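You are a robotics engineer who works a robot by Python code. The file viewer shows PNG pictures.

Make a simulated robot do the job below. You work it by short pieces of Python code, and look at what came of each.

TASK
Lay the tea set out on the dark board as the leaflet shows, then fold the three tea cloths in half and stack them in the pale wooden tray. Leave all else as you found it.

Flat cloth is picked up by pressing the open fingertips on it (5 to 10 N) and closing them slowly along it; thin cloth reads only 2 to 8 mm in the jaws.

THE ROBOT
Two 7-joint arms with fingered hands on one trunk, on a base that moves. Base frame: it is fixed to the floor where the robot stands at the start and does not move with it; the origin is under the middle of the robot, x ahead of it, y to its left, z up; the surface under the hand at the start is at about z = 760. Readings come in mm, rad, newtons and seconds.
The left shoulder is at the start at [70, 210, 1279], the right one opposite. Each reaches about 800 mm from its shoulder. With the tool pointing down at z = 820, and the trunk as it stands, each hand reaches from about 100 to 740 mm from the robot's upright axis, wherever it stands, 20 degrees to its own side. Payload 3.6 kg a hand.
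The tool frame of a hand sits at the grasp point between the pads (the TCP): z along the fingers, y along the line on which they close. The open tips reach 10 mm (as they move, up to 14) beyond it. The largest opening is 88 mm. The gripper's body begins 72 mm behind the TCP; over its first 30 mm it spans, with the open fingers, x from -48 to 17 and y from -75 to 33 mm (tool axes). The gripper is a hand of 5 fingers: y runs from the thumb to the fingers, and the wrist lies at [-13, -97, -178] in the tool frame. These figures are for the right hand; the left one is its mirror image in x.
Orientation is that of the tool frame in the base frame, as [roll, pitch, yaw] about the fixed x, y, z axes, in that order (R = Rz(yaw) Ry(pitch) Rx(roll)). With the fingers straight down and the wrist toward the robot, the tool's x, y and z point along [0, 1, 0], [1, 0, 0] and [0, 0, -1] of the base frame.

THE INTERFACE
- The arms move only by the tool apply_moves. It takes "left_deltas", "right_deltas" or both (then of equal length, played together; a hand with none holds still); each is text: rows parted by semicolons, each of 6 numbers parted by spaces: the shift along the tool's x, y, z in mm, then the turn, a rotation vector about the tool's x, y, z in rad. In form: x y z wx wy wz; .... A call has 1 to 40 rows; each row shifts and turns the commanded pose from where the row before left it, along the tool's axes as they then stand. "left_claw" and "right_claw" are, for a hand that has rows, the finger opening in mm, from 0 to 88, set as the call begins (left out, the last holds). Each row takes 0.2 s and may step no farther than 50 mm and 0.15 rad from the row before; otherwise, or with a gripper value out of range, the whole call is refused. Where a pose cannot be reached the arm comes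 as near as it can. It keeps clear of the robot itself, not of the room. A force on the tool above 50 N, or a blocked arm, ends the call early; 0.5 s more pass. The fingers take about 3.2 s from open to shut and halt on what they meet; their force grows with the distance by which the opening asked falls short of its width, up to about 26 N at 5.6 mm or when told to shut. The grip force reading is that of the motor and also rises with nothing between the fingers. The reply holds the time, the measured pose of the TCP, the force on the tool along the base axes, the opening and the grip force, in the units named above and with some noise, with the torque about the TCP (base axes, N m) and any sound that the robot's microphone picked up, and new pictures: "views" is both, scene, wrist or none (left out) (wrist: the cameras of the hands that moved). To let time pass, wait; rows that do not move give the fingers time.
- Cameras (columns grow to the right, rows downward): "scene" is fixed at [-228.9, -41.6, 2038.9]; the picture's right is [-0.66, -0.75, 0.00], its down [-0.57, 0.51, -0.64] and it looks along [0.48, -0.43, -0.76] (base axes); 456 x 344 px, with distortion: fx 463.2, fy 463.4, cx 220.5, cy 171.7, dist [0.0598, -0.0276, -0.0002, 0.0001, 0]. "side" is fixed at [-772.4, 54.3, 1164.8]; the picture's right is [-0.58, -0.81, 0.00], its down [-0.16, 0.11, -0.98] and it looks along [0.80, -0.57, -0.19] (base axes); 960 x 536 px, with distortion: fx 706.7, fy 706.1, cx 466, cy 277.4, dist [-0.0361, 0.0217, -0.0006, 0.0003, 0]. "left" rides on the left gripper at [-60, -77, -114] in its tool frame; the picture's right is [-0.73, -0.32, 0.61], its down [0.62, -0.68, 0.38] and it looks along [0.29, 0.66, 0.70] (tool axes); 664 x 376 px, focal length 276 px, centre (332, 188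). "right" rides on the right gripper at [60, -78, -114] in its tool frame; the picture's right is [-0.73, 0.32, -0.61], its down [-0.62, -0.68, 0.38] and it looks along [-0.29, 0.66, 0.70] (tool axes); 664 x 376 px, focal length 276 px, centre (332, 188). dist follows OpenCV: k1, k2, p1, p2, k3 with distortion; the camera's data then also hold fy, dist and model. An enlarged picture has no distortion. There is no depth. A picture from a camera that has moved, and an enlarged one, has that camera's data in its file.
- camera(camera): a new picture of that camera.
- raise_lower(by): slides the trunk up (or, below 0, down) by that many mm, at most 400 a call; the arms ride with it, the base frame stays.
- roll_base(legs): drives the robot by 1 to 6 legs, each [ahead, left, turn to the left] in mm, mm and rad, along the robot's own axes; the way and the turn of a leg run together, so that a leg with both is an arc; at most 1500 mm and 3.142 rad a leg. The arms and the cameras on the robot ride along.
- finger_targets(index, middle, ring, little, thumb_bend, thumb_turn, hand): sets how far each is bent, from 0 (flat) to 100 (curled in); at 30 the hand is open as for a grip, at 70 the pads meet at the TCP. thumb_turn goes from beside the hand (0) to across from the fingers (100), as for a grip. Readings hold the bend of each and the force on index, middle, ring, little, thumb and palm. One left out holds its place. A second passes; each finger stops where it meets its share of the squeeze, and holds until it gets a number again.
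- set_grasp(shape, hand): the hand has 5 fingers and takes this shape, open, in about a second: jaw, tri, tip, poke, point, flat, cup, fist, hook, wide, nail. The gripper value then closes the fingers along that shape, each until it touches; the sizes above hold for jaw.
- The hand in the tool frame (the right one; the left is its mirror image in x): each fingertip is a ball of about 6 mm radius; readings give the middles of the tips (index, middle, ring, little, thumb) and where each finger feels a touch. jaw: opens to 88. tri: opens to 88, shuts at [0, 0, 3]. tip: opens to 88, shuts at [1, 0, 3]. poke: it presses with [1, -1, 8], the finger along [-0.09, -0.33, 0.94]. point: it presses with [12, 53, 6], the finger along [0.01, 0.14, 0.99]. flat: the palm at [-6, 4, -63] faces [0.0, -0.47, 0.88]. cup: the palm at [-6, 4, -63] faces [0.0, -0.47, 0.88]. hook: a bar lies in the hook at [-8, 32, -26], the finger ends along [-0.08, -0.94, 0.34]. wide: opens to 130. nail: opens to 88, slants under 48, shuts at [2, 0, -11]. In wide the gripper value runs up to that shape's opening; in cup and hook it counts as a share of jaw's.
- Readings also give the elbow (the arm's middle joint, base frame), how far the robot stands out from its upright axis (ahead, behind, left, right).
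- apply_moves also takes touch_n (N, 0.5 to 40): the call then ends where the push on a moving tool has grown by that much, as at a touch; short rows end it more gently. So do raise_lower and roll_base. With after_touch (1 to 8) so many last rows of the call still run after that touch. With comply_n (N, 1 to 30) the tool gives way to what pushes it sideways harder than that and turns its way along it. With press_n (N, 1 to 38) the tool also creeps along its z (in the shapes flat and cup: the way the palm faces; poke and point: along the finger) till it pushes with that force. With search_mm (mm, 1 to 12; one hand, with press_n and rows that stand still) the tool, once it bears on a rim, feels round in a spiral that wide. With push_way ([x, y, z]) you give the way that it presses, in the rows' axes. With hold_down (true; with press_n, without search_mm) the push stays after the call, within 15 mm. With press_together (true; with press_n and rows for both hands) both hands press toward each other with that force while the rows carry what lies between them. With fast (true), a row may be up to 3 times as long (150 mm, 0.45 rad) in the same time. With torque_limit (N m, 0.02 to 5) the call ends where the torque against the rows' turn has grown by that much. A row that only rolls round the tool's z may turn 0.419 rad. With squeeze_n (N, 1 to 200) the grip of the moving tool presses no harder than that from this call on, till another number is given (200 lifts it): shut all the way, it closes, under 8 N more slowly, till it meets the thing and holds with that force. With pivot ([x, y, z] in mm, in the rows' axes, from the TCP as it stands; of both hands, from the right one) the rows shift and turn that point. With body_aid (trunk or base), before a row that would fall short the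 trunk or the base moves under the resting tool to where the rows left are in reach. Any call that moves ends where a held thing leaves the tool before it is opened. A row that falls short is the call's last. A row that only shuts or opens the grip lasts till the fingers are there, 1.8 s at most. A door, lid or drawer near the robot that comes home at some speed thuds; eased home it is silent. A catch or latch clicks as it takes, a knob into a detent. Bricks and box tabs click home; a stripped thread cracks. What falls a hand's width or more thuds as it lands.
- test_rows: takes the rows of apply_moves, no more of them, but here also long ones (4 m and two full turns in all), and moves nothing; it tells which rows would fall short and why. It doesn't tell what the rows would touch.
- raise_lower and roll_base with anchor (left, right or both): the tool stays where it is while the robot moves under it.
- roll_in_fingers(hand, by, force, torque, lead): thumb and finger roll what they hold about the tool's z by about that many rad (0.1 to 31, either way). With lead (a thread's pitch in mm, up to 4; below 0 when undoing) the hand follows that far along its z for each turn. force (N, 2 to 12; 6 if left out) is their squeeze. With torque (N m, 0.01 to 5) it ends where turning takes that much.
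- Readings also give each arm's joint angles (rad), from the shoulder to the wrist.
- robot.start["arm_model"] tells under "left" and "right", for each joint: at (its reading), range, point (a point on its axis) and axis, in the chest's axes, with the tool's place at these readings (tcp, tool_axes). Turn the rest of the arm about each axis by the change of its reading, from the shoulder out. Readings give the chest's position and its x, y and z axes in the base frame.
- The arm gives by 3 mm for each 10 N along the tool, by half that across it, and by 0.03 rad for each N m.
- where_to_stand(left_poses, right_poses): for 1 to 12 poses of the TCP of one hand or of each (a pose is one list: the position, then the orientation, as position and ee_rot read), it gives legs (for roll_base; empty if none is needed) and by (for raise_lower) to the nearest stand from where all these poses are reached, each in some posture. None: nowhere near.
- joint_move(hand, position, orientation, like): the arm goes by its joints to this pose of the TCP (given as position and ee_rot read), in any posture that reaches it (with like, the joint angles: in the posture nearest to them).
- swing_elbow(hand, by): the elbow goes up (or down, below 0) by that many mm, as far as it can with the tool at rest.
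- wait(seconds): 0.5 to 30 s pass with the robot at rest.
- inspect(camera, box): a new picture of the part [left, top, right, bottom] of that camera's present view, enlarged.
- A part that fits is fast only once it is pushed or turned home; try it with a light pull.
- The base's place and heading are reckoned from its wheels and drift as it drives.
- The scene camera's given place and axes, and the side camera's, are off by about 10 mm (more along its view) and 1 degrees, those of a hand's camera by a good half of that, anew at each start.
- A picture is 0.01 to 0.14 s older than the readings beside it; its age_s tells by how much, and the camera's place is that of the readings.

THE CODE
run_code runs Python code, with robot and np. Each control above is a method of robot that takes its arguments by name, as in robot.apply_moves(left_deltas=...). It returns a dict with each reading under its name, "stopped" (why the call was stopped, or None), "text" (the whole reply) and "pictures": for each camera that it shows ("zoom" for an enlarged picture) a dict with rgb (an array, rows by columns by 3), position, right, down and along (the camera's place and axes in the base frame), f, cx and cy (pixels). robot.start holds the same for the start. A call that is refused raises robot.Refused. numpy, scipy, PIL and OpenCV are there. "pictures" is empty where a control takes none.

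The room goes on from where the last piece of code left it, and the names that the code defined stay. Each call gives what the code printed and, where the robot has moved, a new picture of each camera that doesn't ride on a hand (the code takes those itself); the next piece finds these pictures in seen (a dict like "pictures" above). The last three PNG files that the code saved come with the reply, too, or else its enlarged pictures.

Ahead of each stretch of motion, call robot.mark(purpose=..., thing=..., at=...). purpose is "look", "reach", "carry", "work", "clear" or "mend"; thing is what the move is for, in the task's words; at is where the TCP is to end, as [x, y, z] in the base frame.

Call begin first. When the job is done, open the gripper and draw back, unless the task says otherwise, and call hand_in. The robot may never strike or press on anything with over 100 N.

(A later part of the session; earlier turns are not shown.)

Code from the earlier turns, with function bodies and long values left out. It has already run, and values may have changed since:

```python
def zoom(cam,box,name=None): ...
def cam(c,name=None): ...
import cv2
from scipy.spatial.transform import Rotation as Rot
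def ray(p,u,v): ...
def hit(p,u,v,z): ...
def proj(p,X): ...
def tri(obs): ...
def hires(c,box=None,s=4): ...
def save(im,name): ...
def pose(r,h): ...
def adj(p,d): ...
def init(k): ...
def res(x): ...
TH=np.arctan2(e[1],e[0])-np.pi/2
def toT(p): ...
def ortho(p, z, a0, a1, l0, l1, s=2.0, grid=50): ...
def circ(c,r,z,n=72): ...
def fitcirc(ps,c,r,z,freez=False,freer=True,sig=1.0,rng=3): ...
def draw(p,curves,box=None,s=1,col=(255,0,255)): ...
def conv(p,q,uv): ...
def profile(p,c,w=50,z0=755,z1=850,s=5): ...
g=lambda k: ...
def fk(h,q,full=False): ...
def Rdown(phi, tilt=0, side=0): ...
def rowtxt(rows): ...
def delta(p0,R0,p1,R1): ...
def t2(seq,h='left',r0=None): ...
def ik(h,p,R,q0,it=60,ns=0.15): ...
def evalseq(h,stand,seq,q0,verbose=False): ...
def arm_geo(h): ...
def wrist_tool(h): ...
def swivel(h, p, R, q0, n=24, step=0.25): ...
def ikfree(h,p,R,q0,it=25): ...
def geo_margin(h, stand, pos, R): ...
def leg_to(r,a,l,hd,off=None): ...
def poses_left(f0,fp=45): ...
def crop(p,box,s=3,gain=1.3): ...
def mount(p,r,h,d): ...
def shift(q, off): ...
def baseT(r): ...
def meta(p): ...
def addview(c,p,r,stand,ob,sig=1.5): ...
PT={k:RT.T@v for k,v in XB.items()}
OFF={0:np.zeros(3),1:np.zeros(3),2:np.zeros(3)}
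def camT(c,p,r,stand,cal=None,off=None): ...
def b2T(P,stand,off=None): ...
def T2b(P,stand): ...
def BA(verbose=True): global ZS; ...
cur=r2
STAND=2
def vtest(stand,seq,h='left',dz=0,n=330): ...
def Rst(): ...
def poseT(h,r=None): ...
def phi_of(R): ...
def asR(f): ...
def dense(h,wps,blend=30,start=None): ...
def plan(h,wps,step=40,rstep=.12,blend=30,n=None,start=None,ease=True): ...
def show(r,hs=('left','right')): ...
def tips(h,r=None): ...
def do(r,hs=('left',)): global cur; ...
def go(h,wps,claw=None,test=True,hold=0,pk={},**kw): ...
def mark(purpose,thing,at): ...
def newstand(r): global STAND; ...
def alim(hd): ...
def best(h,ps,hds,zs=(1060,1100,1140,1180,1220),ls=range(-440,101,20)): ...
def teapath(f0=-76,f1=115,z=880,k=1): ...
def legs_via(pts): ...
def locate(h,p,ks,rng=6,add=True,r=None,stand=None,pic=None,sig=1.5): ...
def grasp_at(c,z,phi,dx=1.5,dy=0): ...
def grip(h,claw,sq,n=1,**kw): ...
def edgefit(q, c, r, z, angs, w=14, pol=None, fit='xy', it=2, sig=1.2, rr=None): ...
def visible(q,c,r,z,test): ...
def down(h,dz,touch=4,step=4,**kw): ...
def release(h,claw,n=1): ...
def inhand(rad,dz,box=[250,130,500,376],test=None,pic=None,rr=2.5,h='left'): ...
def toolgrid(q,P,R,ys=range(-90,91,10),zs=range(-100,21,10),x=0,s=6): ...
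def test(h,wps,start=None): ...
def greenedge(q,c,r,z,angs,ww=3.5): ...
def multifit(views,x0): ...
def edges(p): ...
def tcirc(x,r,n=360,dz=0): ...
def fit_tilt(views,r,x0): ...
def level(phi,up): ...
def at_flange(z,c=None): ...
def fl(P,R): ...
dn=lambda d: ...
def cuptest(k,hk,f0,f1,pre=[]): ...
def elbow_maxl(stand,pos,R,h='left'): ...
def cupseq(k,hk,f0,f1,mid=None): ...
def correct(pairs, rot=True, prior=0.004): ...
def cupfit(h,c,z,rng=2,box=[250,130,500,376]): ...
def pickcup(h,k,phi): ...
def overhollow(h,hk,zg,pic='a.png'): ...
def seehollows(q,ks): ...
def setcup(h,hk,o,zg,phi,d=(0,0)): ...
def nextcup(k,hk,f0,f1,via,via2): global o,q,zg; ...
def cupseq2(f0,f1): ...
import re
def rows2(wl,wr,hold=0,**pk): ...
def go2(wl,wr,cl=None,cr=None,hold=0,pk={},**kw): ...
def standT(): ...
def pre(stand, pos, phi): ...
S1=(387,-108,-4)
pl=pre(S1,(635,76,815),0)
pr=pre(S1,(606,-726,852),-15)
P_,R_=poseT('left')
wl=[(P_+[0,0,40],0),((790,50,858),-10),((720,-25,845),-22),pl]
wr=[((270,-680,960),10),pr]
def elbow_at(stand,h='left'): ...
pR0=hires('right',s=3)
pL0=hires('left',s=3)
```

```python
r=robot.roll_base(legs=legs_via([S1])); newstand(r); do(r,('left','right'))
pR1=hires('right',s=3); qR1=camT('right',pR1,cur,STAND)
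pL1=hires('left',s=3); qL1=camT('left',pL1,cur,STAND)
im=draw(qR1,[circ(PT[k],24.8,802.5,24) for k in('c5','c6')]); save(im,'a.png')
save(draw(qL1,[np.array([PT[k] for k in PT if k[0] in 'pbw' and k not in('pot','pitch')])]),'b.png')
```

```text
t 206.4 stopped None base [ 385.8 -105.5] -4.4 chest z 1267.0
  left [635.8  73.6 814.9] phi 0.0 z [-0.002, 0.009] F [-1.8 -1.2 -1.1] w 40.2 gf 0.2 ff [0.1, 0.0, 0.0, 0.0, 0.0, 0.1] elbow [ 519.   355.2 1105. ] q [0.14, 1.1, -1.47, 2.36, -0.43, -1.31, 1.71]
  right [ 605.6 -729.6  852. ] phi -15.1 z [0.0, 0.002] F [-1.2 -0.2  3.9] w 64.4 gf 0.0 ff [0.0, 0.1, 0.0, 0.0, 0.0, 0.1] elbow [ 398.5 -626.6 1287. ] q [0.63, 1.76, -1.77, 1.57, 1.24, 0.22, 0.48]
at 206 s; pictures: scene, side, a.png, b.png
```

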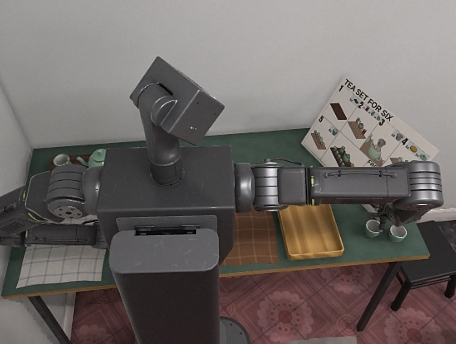

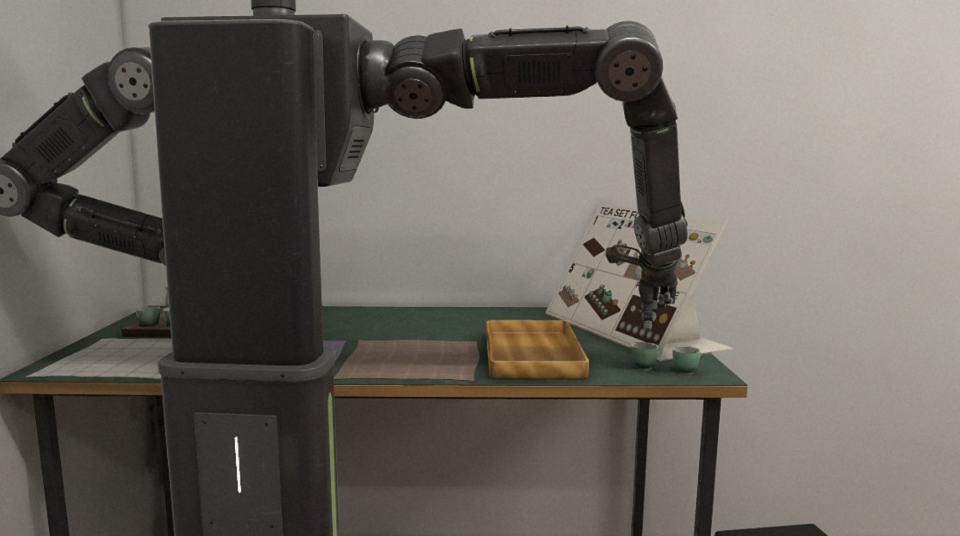

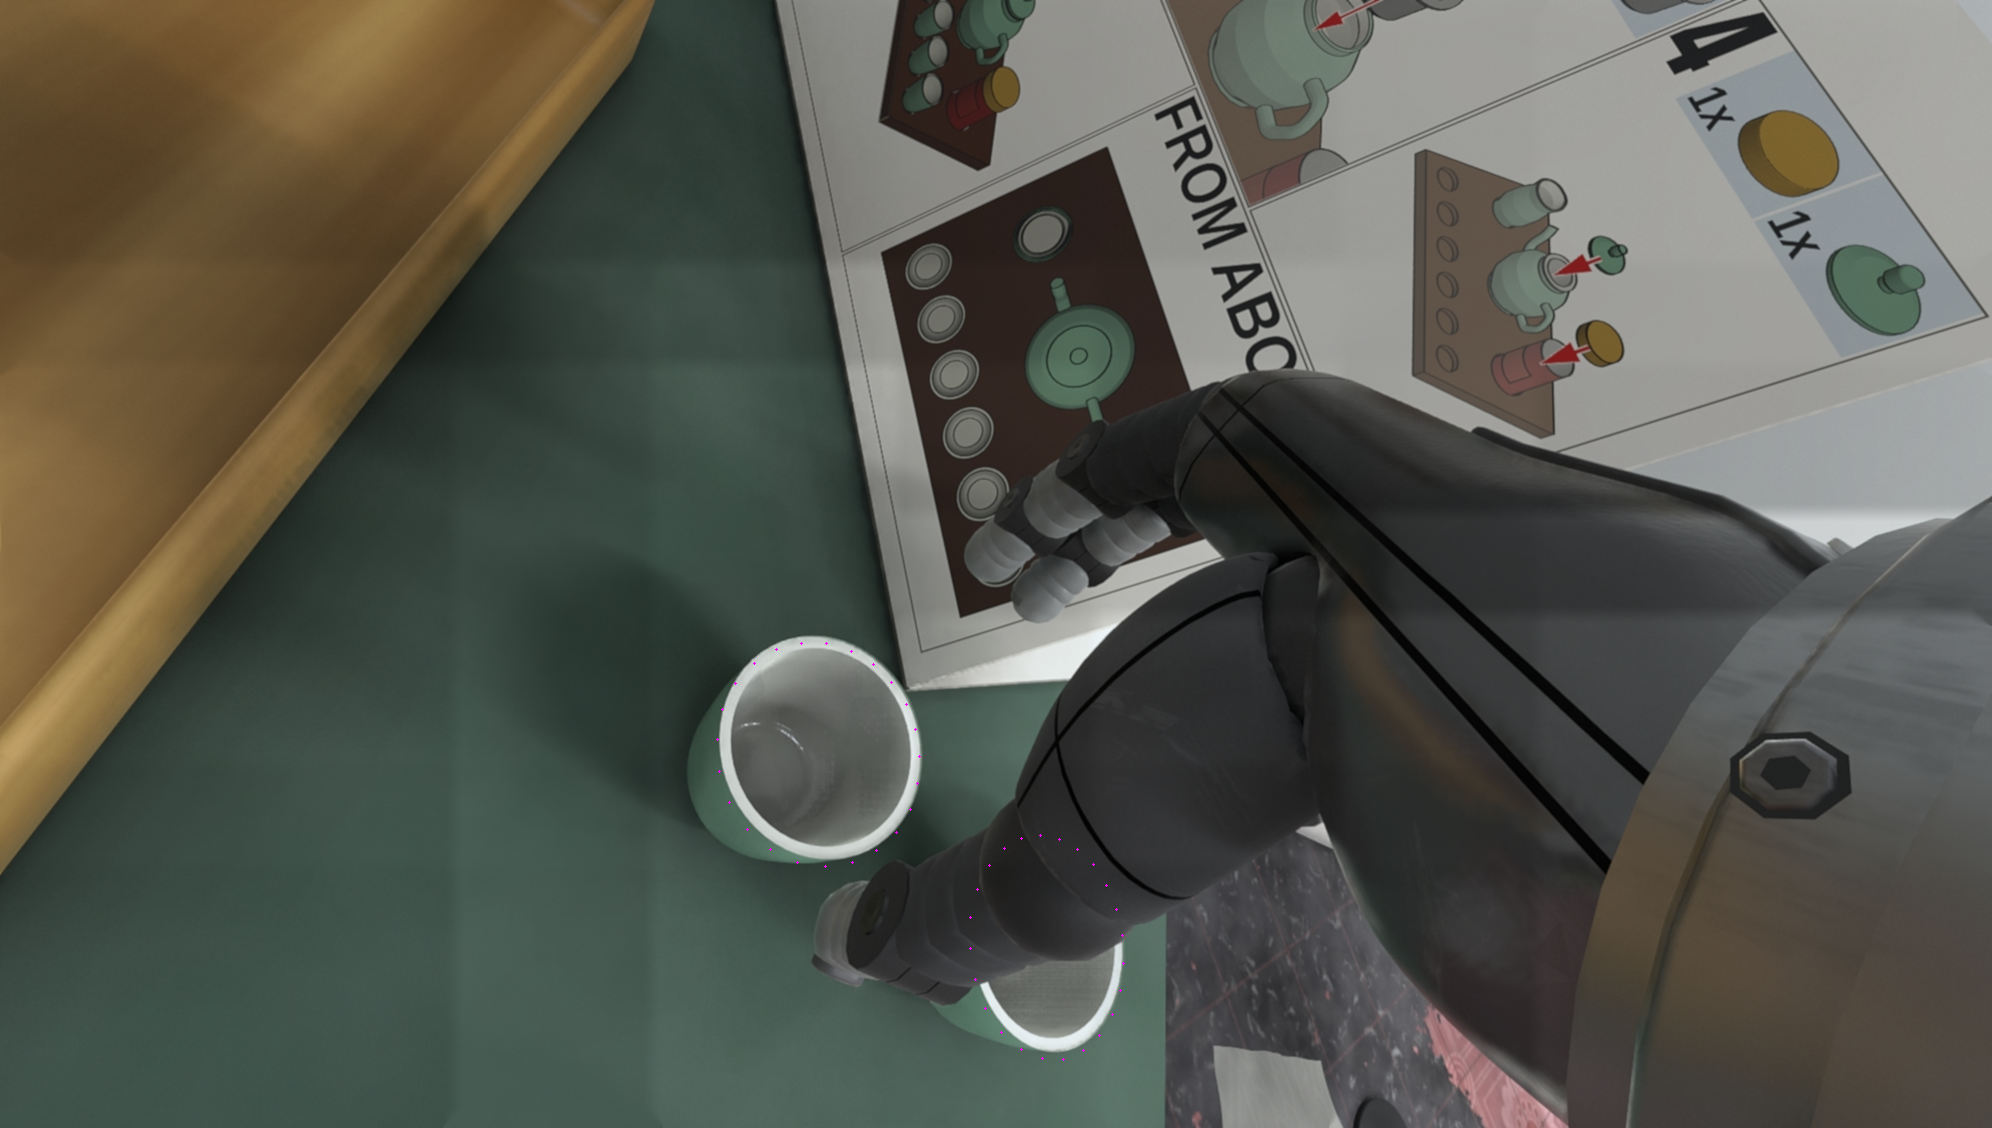

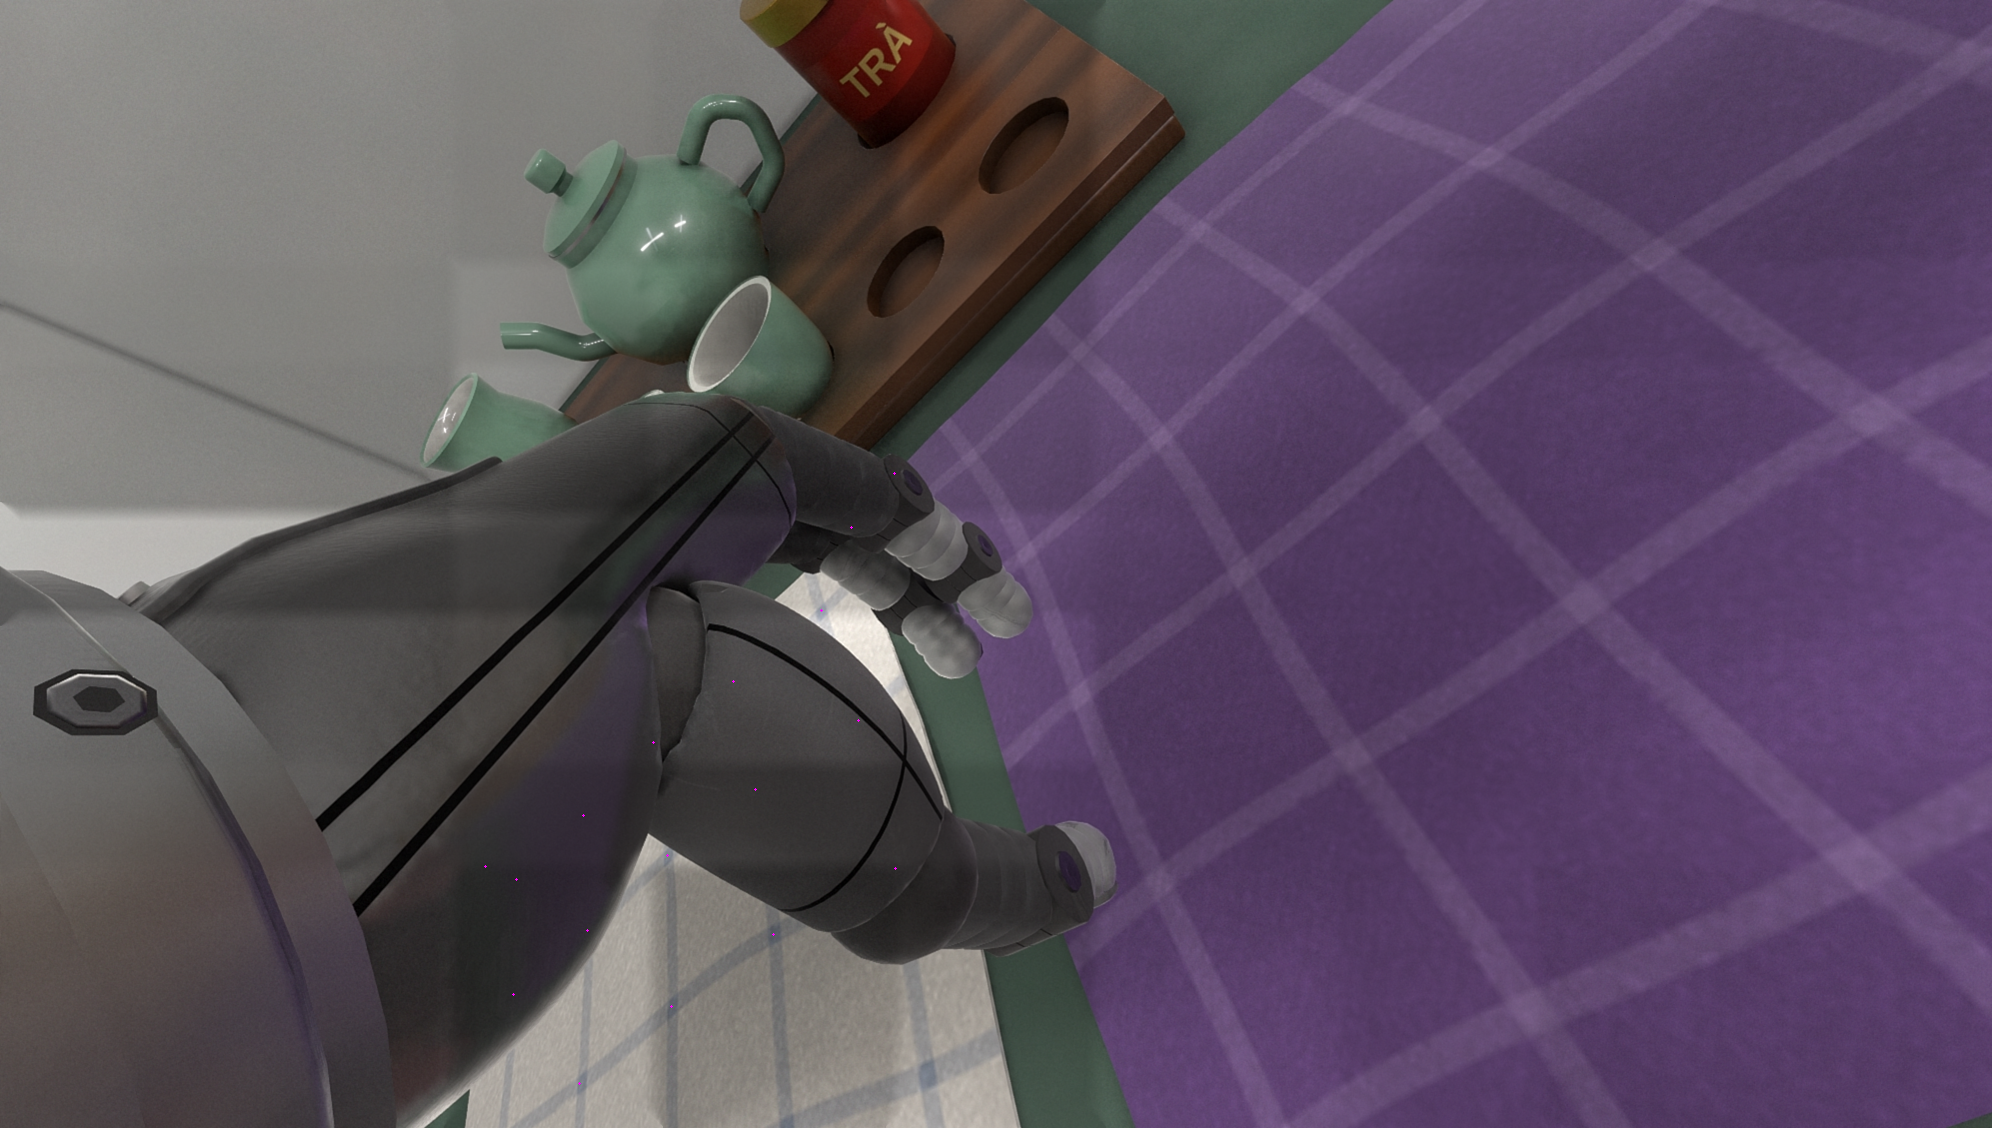

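```python
pairs=seehollows(qL1,['H4','H5'])
x,sc=fitcirc([qR1],PT['c5'][:2],24.8,802.5,freer=False,rng=3,sig=1.2); print(x,sc)
correct(pairs)
c=PT['c5']
go('right',[((x[0],x[1],826),-15)],pk=dict(step=16))
c,zg=pickcup('right','c5',-15)
p=hires('right',[0,0,464,376],s=2); save(p['rgb'],'a.png')
```

```text
H4 [-0.2  0.9] [-0.3  0.9] 0.19 90
H5 [0.3 0.9] [0.4 1. ] 0.14 90
[ 612.9 -727.8   24.8  802.5] 10.13
corrected [-0.3 -0.2] -0.08
t 207.7 stopped None base [ 385.6 -105.7] -4.5 chest z 1267.0
  right [ 612.8 -727.8  826.1] phi -15.2 z [0.0, 0.002] F [-1.3 -0.7  3.9] w 64.4 gf 0.1 ff [0.0, 0.0, 0.1, 0.0, 0.1, 0.0] elbow [ 411.4 -629.  1265. ] q [0.65, 1.67, -1.82, 1.5, 1.34, 0.24, 0.39]
  > right joints allow a turn about the tool's z of: [0.0, 0.0]
cup [ 0.5 -0.2] 7.61
t 209.0 stopped None base [ 385.6 -105.7] -4.5 chest z 1267.0
  right [ 611.6 -728.2  797.2] phi -14.7 z [0.0, -0.005] F [-1.2 -0.5  4.4] w 64.4 gf 0.1 ff [0.0, 0.0, 0.0, 0.0, 0.0, 0.0] elbow [ 426.4 -629.3 1242. ] q [0.62, 1.58, -1.85, 1.41, 1.4, 0.3, 0.35]
  > right joints allow a turn about the tool's z of: [0.0, 0.0]
t 210.6 stopped None base [ 385.6 -105.7] -4.5 chest z 1267.0
  right [ 611.6 -728.4  797.1] phi -14.7 z [0.0, -0.005] F [-1.5 -0.3  4. ] w 41.2 gf 7.3 ff [3.7, 3.2, 0.0, 0.0, 6.7, 0.1] elbow [ 426.4 -629.3 1242. ] q [0.62, 1.58, -1.85, 1.41, 1.41, 0.3, 0.35]
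  > left_mean force: [-1.97, 0.43, -1.5]
  > right_mean force: [-1.41, 0.66, 4.33]
  > right_touch: [[6.7, 21.2, 3.4], [-6.4, 21.9, 3.4], -, -, [0.3, -24.2, 1.9]]
  > right joints allow a turn about the tool's z of: [0.0, 0.0]
at 211 s; pictures: scene, side, a.png
```

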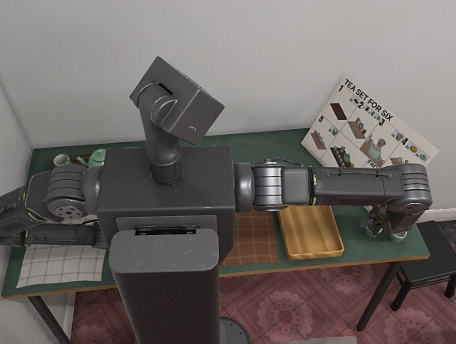

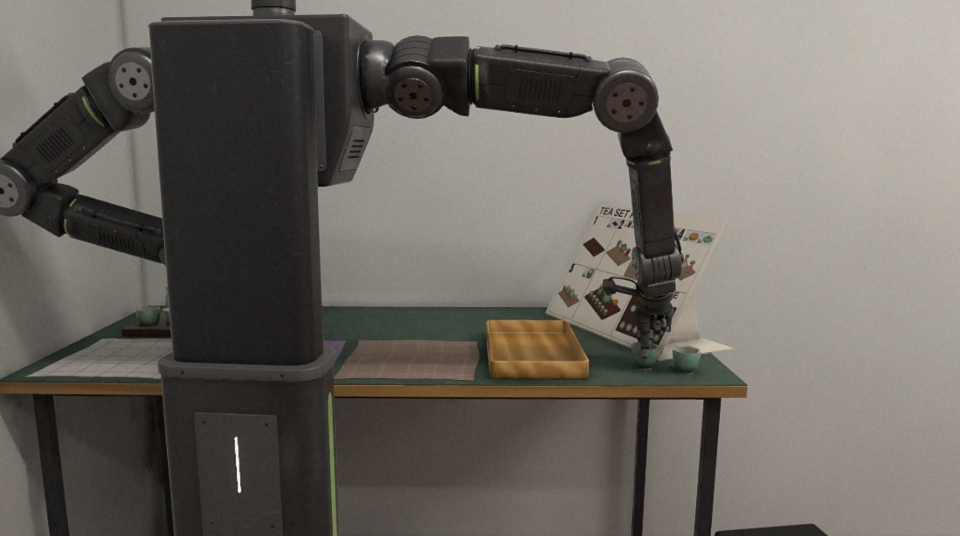

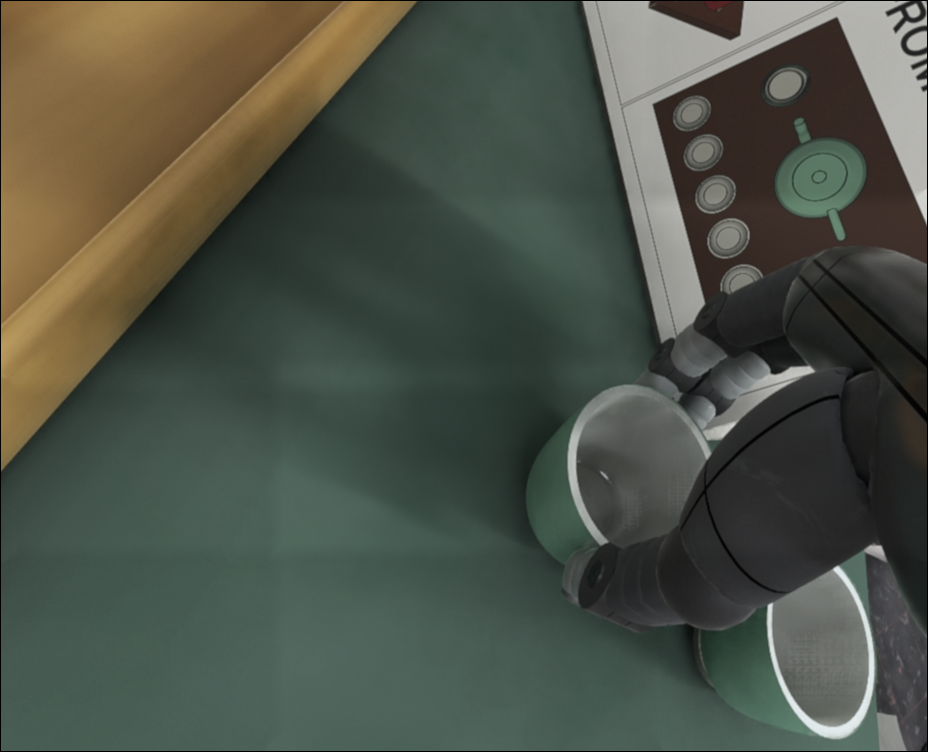

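```python
H=PT['H4']; f1=32
mark('carry','cup',(H[0],H[1],zg+10))
go('right',[((*c,850),-15),((650,-640,875),-8),((770,-380,872),10),((845,-90,862),27),((H[0],H[1]-20,850),f1),((H[0],H[1],846),f1),((H[0],H[1],834),f1)],pk=dict(blend=25,step=42))
o,q=overhollow('right','H4',zg)
```

```text
NOT RUN: right hand would fall short: row 10, 11, 12, 13, 14, 15, 16, 17, 18, 19, 20, 21, 22, 23 (row 10: joint 1 at its end (1 is at the shoulder); short by 9.0 mm and 0.017 rad; another posture of the arm reaches the last pose; with body_aid the robot looks for a place from which the rows are in reach)
Traceback (most recent call last):
  File "code94", line 3, in <module>
    go('right',[((*c,850),-15),((650,-640,875),-8),((770,-380,872),10),((845,-90,862),27),((H[0],H[1]-20,850),f1),((H[0],H[1],846),f1),((H[0],H[1],834),f1)],pk=dict(blend=25,step=42))
    ~~^^^^^^^^^^^^^^^^^^^^^^^^^^^^^^^^^^^^^^^^^^^^^^^^^^^^^^^^^^^^^^^^^^^^^^^^^^^^^^^^^^^^^^^^^^^^^^^^^^^^^^^^^^^^^^^^^^^^^^^^^^^^^^^^^^^^^^^^^^^^^^^^^^^^^^^^^^^^^^^^^^^^^^^^^^^^^^^^^
  File "code30", line 47, in go
    if not tx.startswith('every'): print('NOT RUN:',tx.split('\n')[0]); raise RuntimeError('reach')
                                                                        ^^^^^^^^^^^^^^^^^^^^^^^^^^^
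RuntimeError: reach
at 211 s; pictures: scene, side
```

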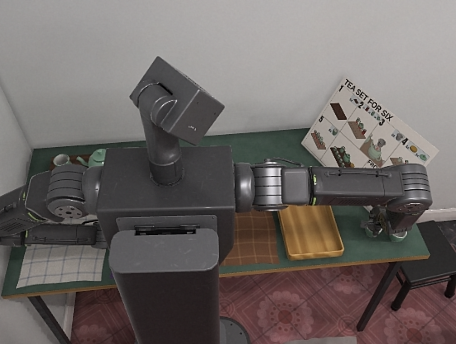

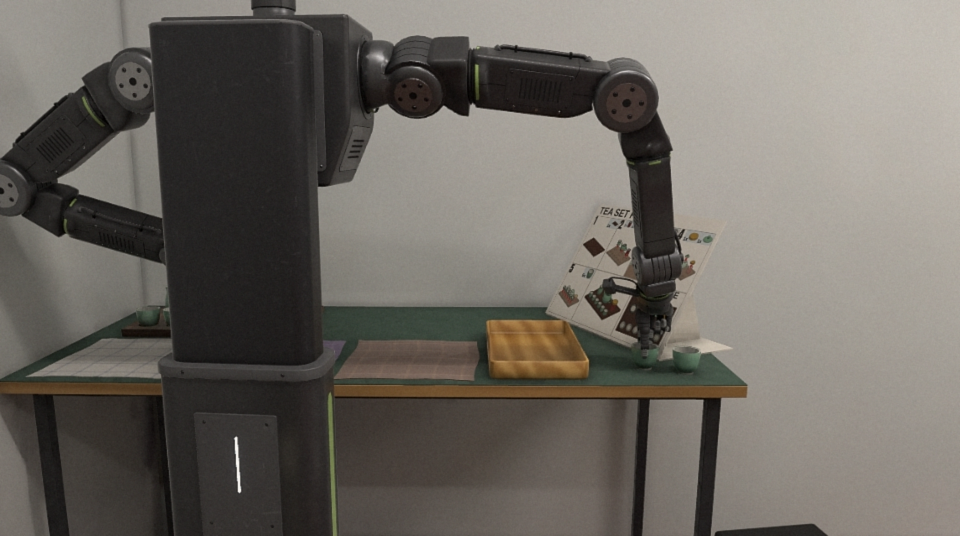

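```python
def ok(h,wps,**pk):
    rows=plan(h,wps,**pk)
    if len(rows)>40: return 'long'
    t=robot.test_rows(**{h+'_deltas':rowtxt(rows)})['text']; m=re.search(r'\((row \d+: [^;(]*)',t)
    return 'OK' if t.startswith('every') else m.group(1)[4:22] if m else t[:30]
def carry(c,H,am,fm1,fm2,f1,z=868,f0=-15):
    return [((*c,848),f0),((c[0]+(am-c[0])*.42,-625,z),fm1),((am,-400,z),fm2),((850,-110,860),(fm2+3*f1)/4),((H[0],H[1]-20,850),f1),((H[0],H[1],846),f1),((H[0],H[1],834),f1)]
for am in(740,790,840):
    for fm1 in(-15,0,15):
        print(am,fm1,[ok('right',carry(c,H,am,fm1,fm2,32),blend=25,step=42) for fm2 in(0,15,32)])
```

```text
740 -15 ['10: joint 1, 5 at ', '10: joint 1 at its', '12: joint 1 at its']
740 0 ['10: joint 1, 5 at ', '10: joint 1 at its', '11: joint 1 at its']
740 15 ['OK', 'OK', 'OK']
790 -15 ['10: joint 1, 5 at ', '10: joint 1 at its', '11: joint 1 at its']
790 0 ['OK', 'OK', 'OK']
790 15 ['OK', 'OK', 'OK']
840 -15 ['OK', '10: joint 1 at its', '11: joint 1 at its']
840 0 ['OK', 'OK', 'OK']
840 15 ['OK', 'OK', '11: joint 1 at its']
at 211 s; pictures: scene, side
```

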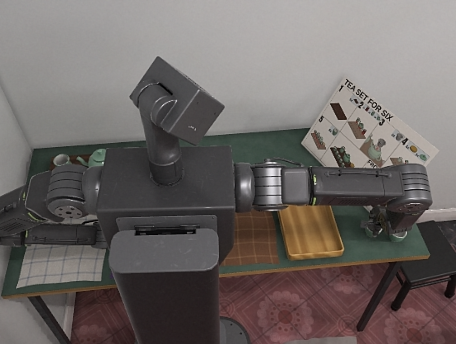

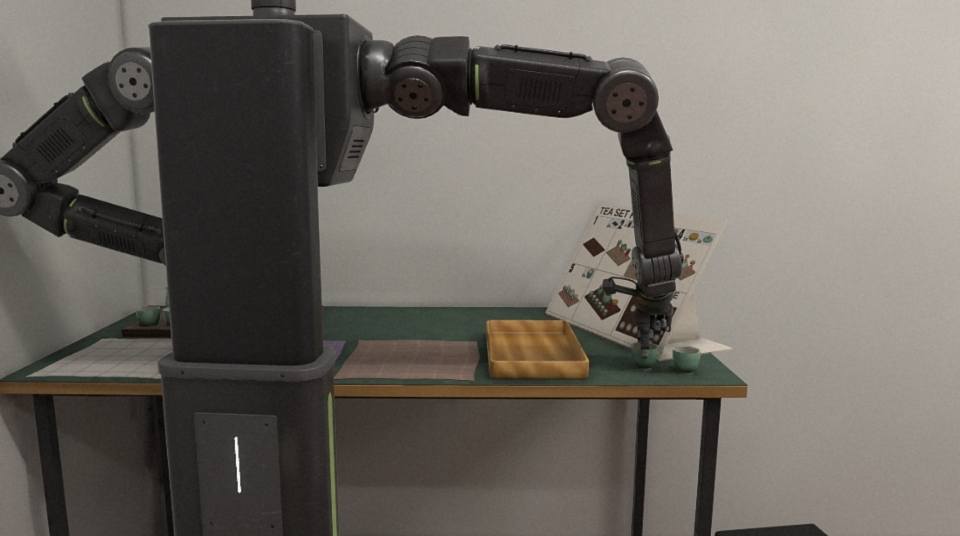

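```python
go('right',carry(c,H,795,10,20,32),pk=dict(blend=25,step=42))
o,q=overhollow('right','H4',zg)
```

```text
t 216.6 stopped None base [ 385.6 -105.7] -4.5 chest z 1267.3
  right [856.4  61.8 835.7] phi 31.8 z [0.0, 0.003] F [-0.1 -0.4  1.2] w 41.2 gf 6.7 ff [3.4, 3.2, 0.0, 0.0, 6.5, 0.0] elbow [ 652.8 -263.2 1050. ] q [0.74, -0.15, -1.36, 1.18, 0.26, -1.02, 0.76]
  > right_touch: [[6.0, 21.9, 3.3], [-6.1, 22.3, 3.5], -, -, [0.2, -24.3, 2.4]]
  > right joints allow a turn about the tool's z of: [0.175, -1.222]
in hand [-0.5  0.1] 4.14
at 217 s; pictures: scene, side, a.png
```

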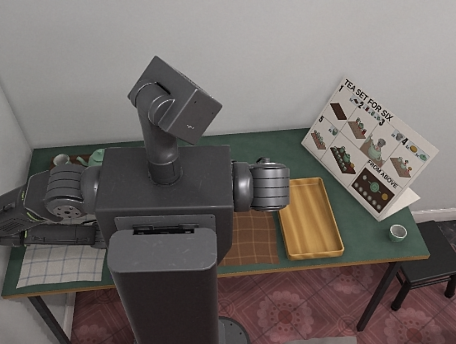

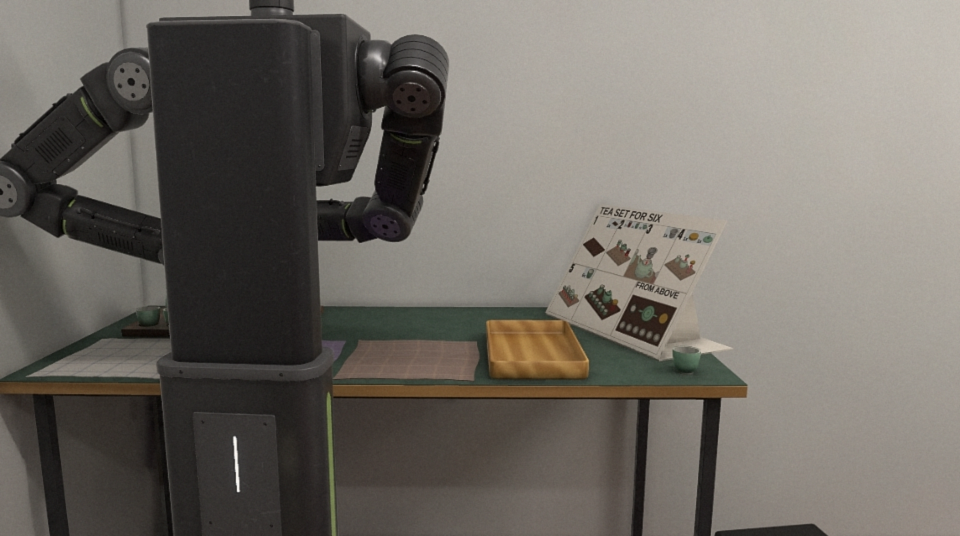

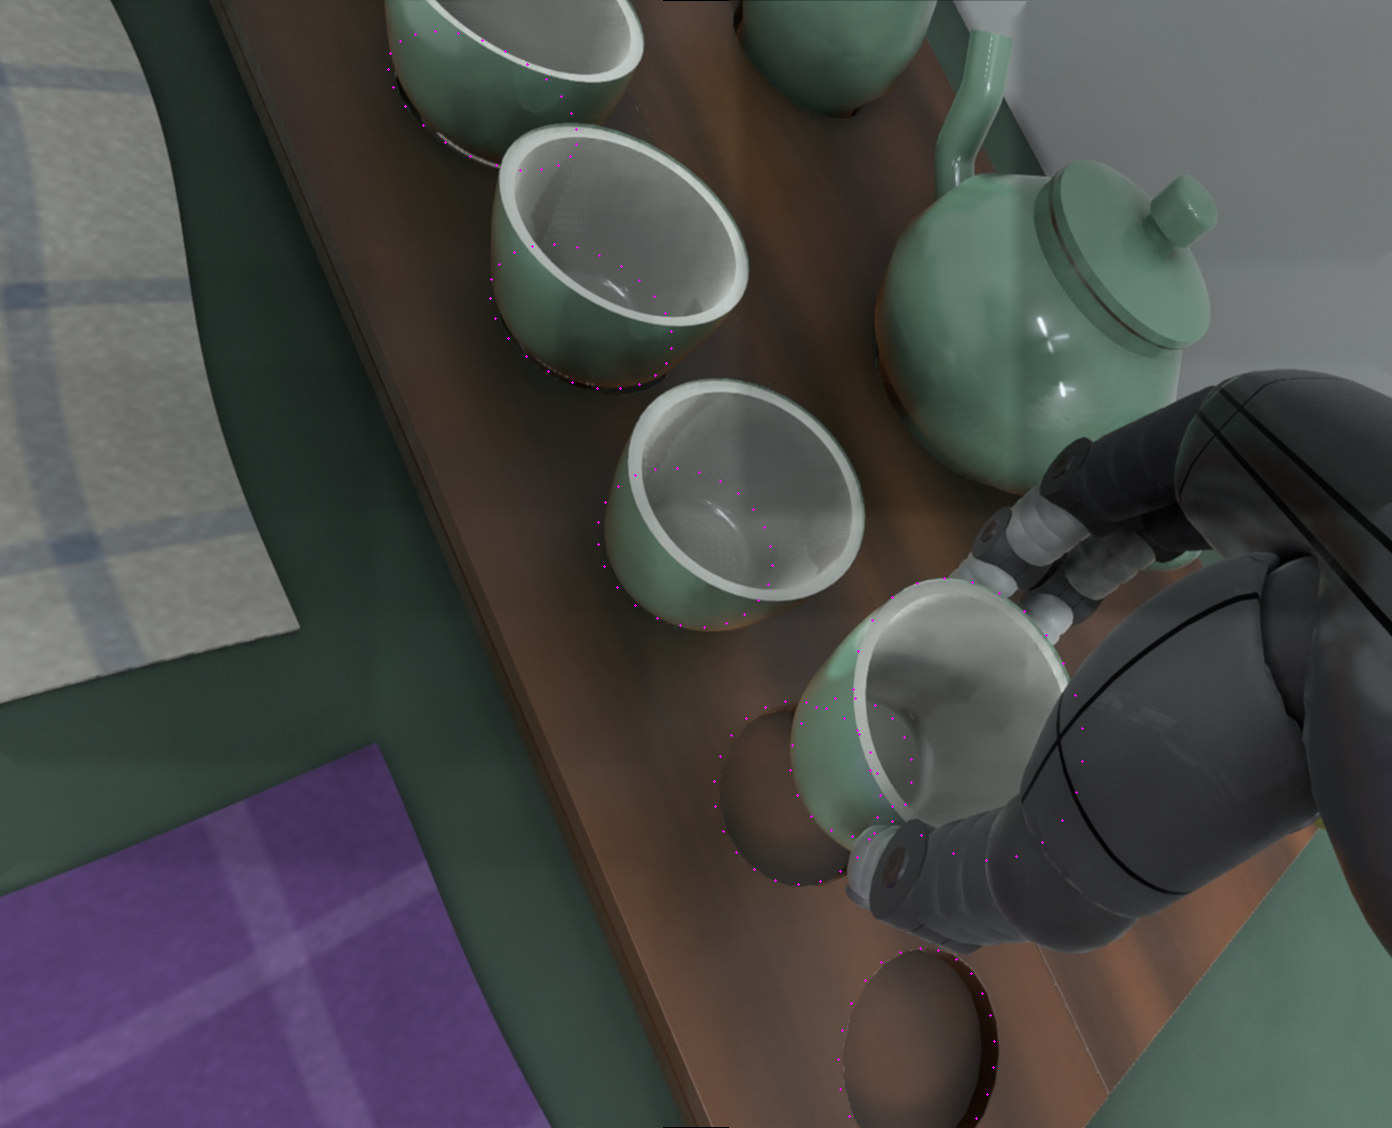

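```python
qH4=q; pSc1=hires('scene',[200,150,400,290],s=6); pSd1=hires('side',[440,290,640,400],s=6)
setcup('right','H4',o,zg,32,d=np.array([.7,0]))
c6=PT['c6']
def back(P_,am,fm1,fm2,f0,z=862):
    return [(P_+[0,0,38],32),((850,-110,856),(fm2+3*32)/4),((am,-400,z),fm2),((660,-660,z),fm1),((c6[0],c6[1],850),f0),((c6[0],c6[1],826),f0)]
P_,R_=poseT('right')
for f0 in(-25,-15):
  for am in(760,800):
    for fm1 in(-10,5,15):
        print(f0,am,fm1,[ok('right',back(P_,am,fm1,fm2,f0),blend=22,step=44) for fm2 in(5,20)])
```

```text
t 217.9 stopped None base [ 385.6 -105.7] -4.5 chest z 1267.2
  right [855.6  61.7 813.1] phi 32.3 z [-0.001, 0.001] F [-0.6 -0.4  1.5] w 41.2 gf 7.2 ff [3.7, 2.9, 0.0, 0.0, 6.3, 0.0] elbow [ 663.1 -262.  1060. ] q [0.8, -0.16, -1.5, 1.1, 0.32, -0.92, 0.86]
  > right_touch: [[5.8, 22.5, 3.4], [-6.1, 22.1, 2.3], -, -, [0.6, -25.4, 1.7]]
  > right joints allow a turn about the tool's z of: [0.349, -1.047]
every row is in reach
t 219.2 stopped stopped in row 4 (right hand): the force on the tool changed by as much as was asked; the commanded pose now lies on the row's line, as far along as the tool got base [ 385.6 -105.7] -4.5 chest z 1267.2
  right [855.1  62.5 806.9] phi 32.3 z [-0.001, 0.001] F [-0.  -0.1  0.3] w 40.5 gf 6.9 ff [4.3, 2.8, 0.1, 0.0, 6.8, 0.0] elbow [ 659.9 -259.3 1059. ] q [0.79, -0.17, -1.5, 1.08, 0.31, -0.9, 0.86]
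  > right_touch: [[6.6, 23.1, 3.6], [-5.7, 21.0, 3.3], -, -, [0.2, -23.3, 1.7]]
  > right joints allow a turn about the tool's z of: [0.175, -1.047]
  > stopped in row 4 (right hand): the force on the tool changed by as much as was asked; the commanded pose now lies on the row's line, as far along as the tool got
rise 9.799999999999955
-25 760 -10 ['OK', 'OK']
-25 760 5 ['OK', 'OK']
-25 760 15 ['OK', 'OK']
-25 800 -10 ['OK', 'OK']
-25 800 5 ['OK', 'OK']
-25 800 15 ['OK', '26: joint 3, 5 at ']
-15 760 -10 ['OK', 'OK']
-15 760 5 ['OK', 'OK']
-15 760 15 ['OK', 'OK']
-15 800 -10 ['OK', 'OK']
-15 800 5 ['OK', 'OK']
-15 800 15 ['OK', '24: joint 3, 5 at ']
at 219 s; pictures: scene, side, 1372_zoom.png, 1373_zoom.png, 1374_zoom.png
```

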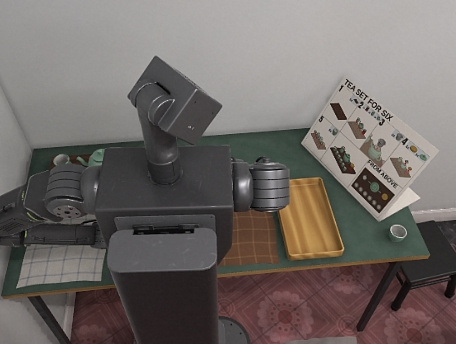

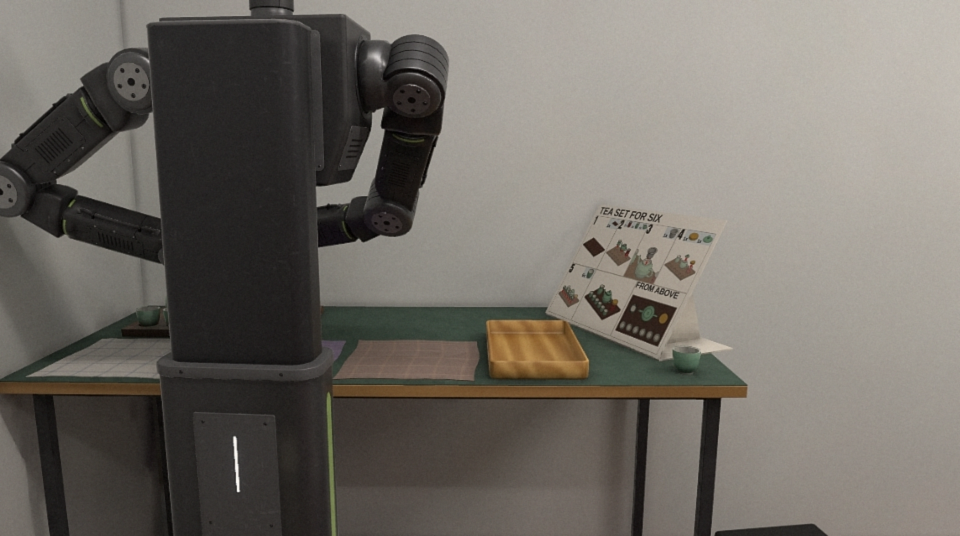

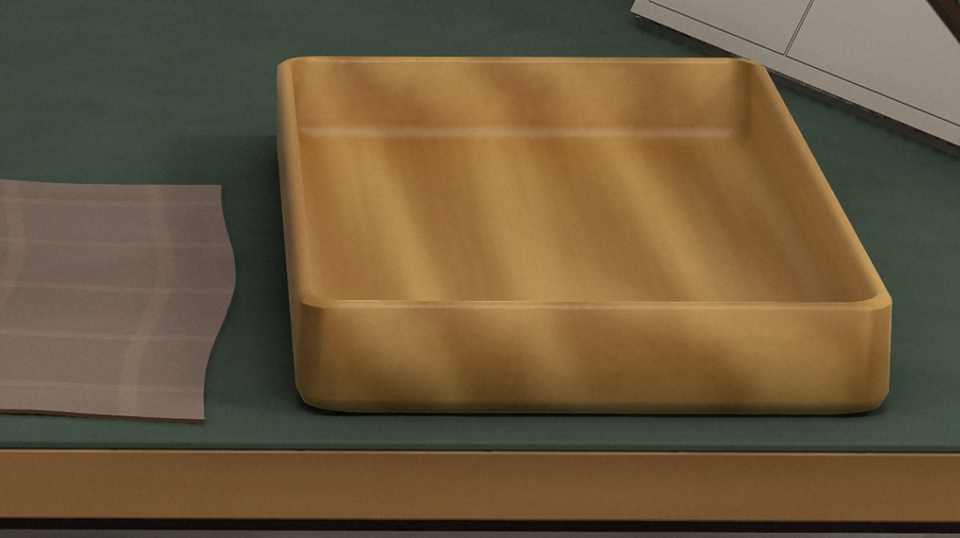

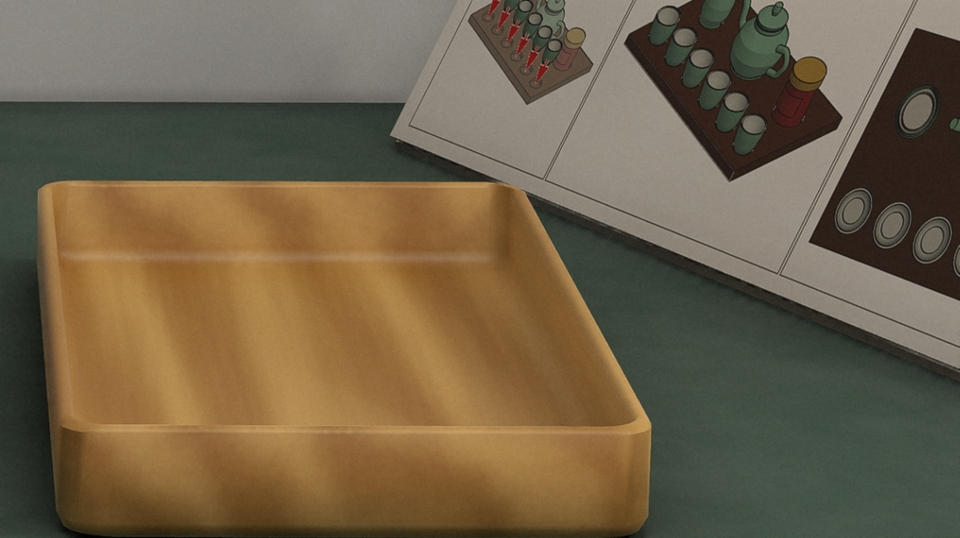

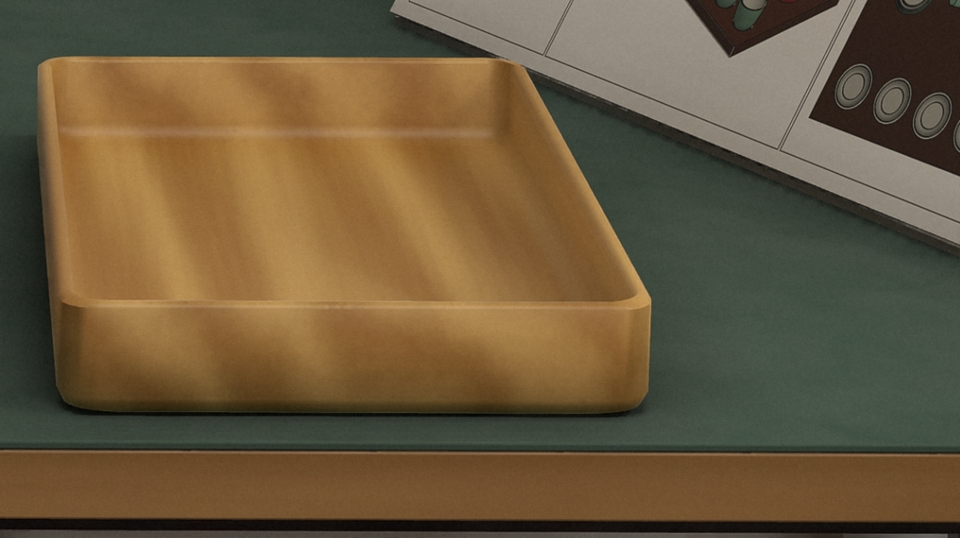

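```python
mark('clear','cup',P_+[0,0,36]); release('right',62)
mark('reach','cup',(c6[0],c6[1],797))
wp=back(poseT('right')[0],770,-2,14,-20); wp[3]=((635,-665,860),-2)
go('right',wp,claw=66,pk=dict(blend=22,step=44))
cc,qq,sc=cupfit('right',PT['c6'],802.5); print(cc-PT['c6'][:2],sc)
pR2=hires('right',s=3); qR2=camT('right',pR2,cur,STAND); save(cv2.resize(draw(qR2,[circ(cc,24.8,802.5,24)]),None,fx=.6,fy=.6,interpolation=cv2.INTER_AREA),'a.png')
```

```text
t 220.8 stopped None base [ 385.6 -105.7] -4.5 chest z 1267.2
  right [855.   62.3 806.8] phi 32.3 z [-0.001, 0.001] F [-0.1  0.  -0.1] w 62.8 gf 0.0 ff [0.0, 0.0, 0.0, 0.0, 0.1, 0.0] elbow [ 659.9 -259.3 1059. ] q [0.79, -0.17, -1.5, 1.08, 0.31, -0.9, 0.86]
  > left_mean force: [-2.52, 0.42, -1.78]
  > right_mean force: [-0.01, 0.08, 0.24]
  > right joints allow a turn about the tool's z of: [0.175, -1.047]
t 227.3 stopped None base [ 385.6 -105.7] -4.5 chest z 1268.3
  right [ 585.2 -798.1  828.3] phi -19.9 z [-0.0, -0.002] F [-0.6 -0.5  2.3] w 66.0 gf 0.1 ff [0.0, 0.0, 0.1, 0.0, 0.0, 0.0] elbow [ 406.7 -627.6 1246. ] q [1.4, 1.65, -2.57, 1.21, 0.74, 0.34, 1.04]
  > right joints allow a turn about the tool's z of: [0.175, -0.873]
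[ 0.4 -0.2] 7.59
at 227 s; pictures: scene, side, a.png
```

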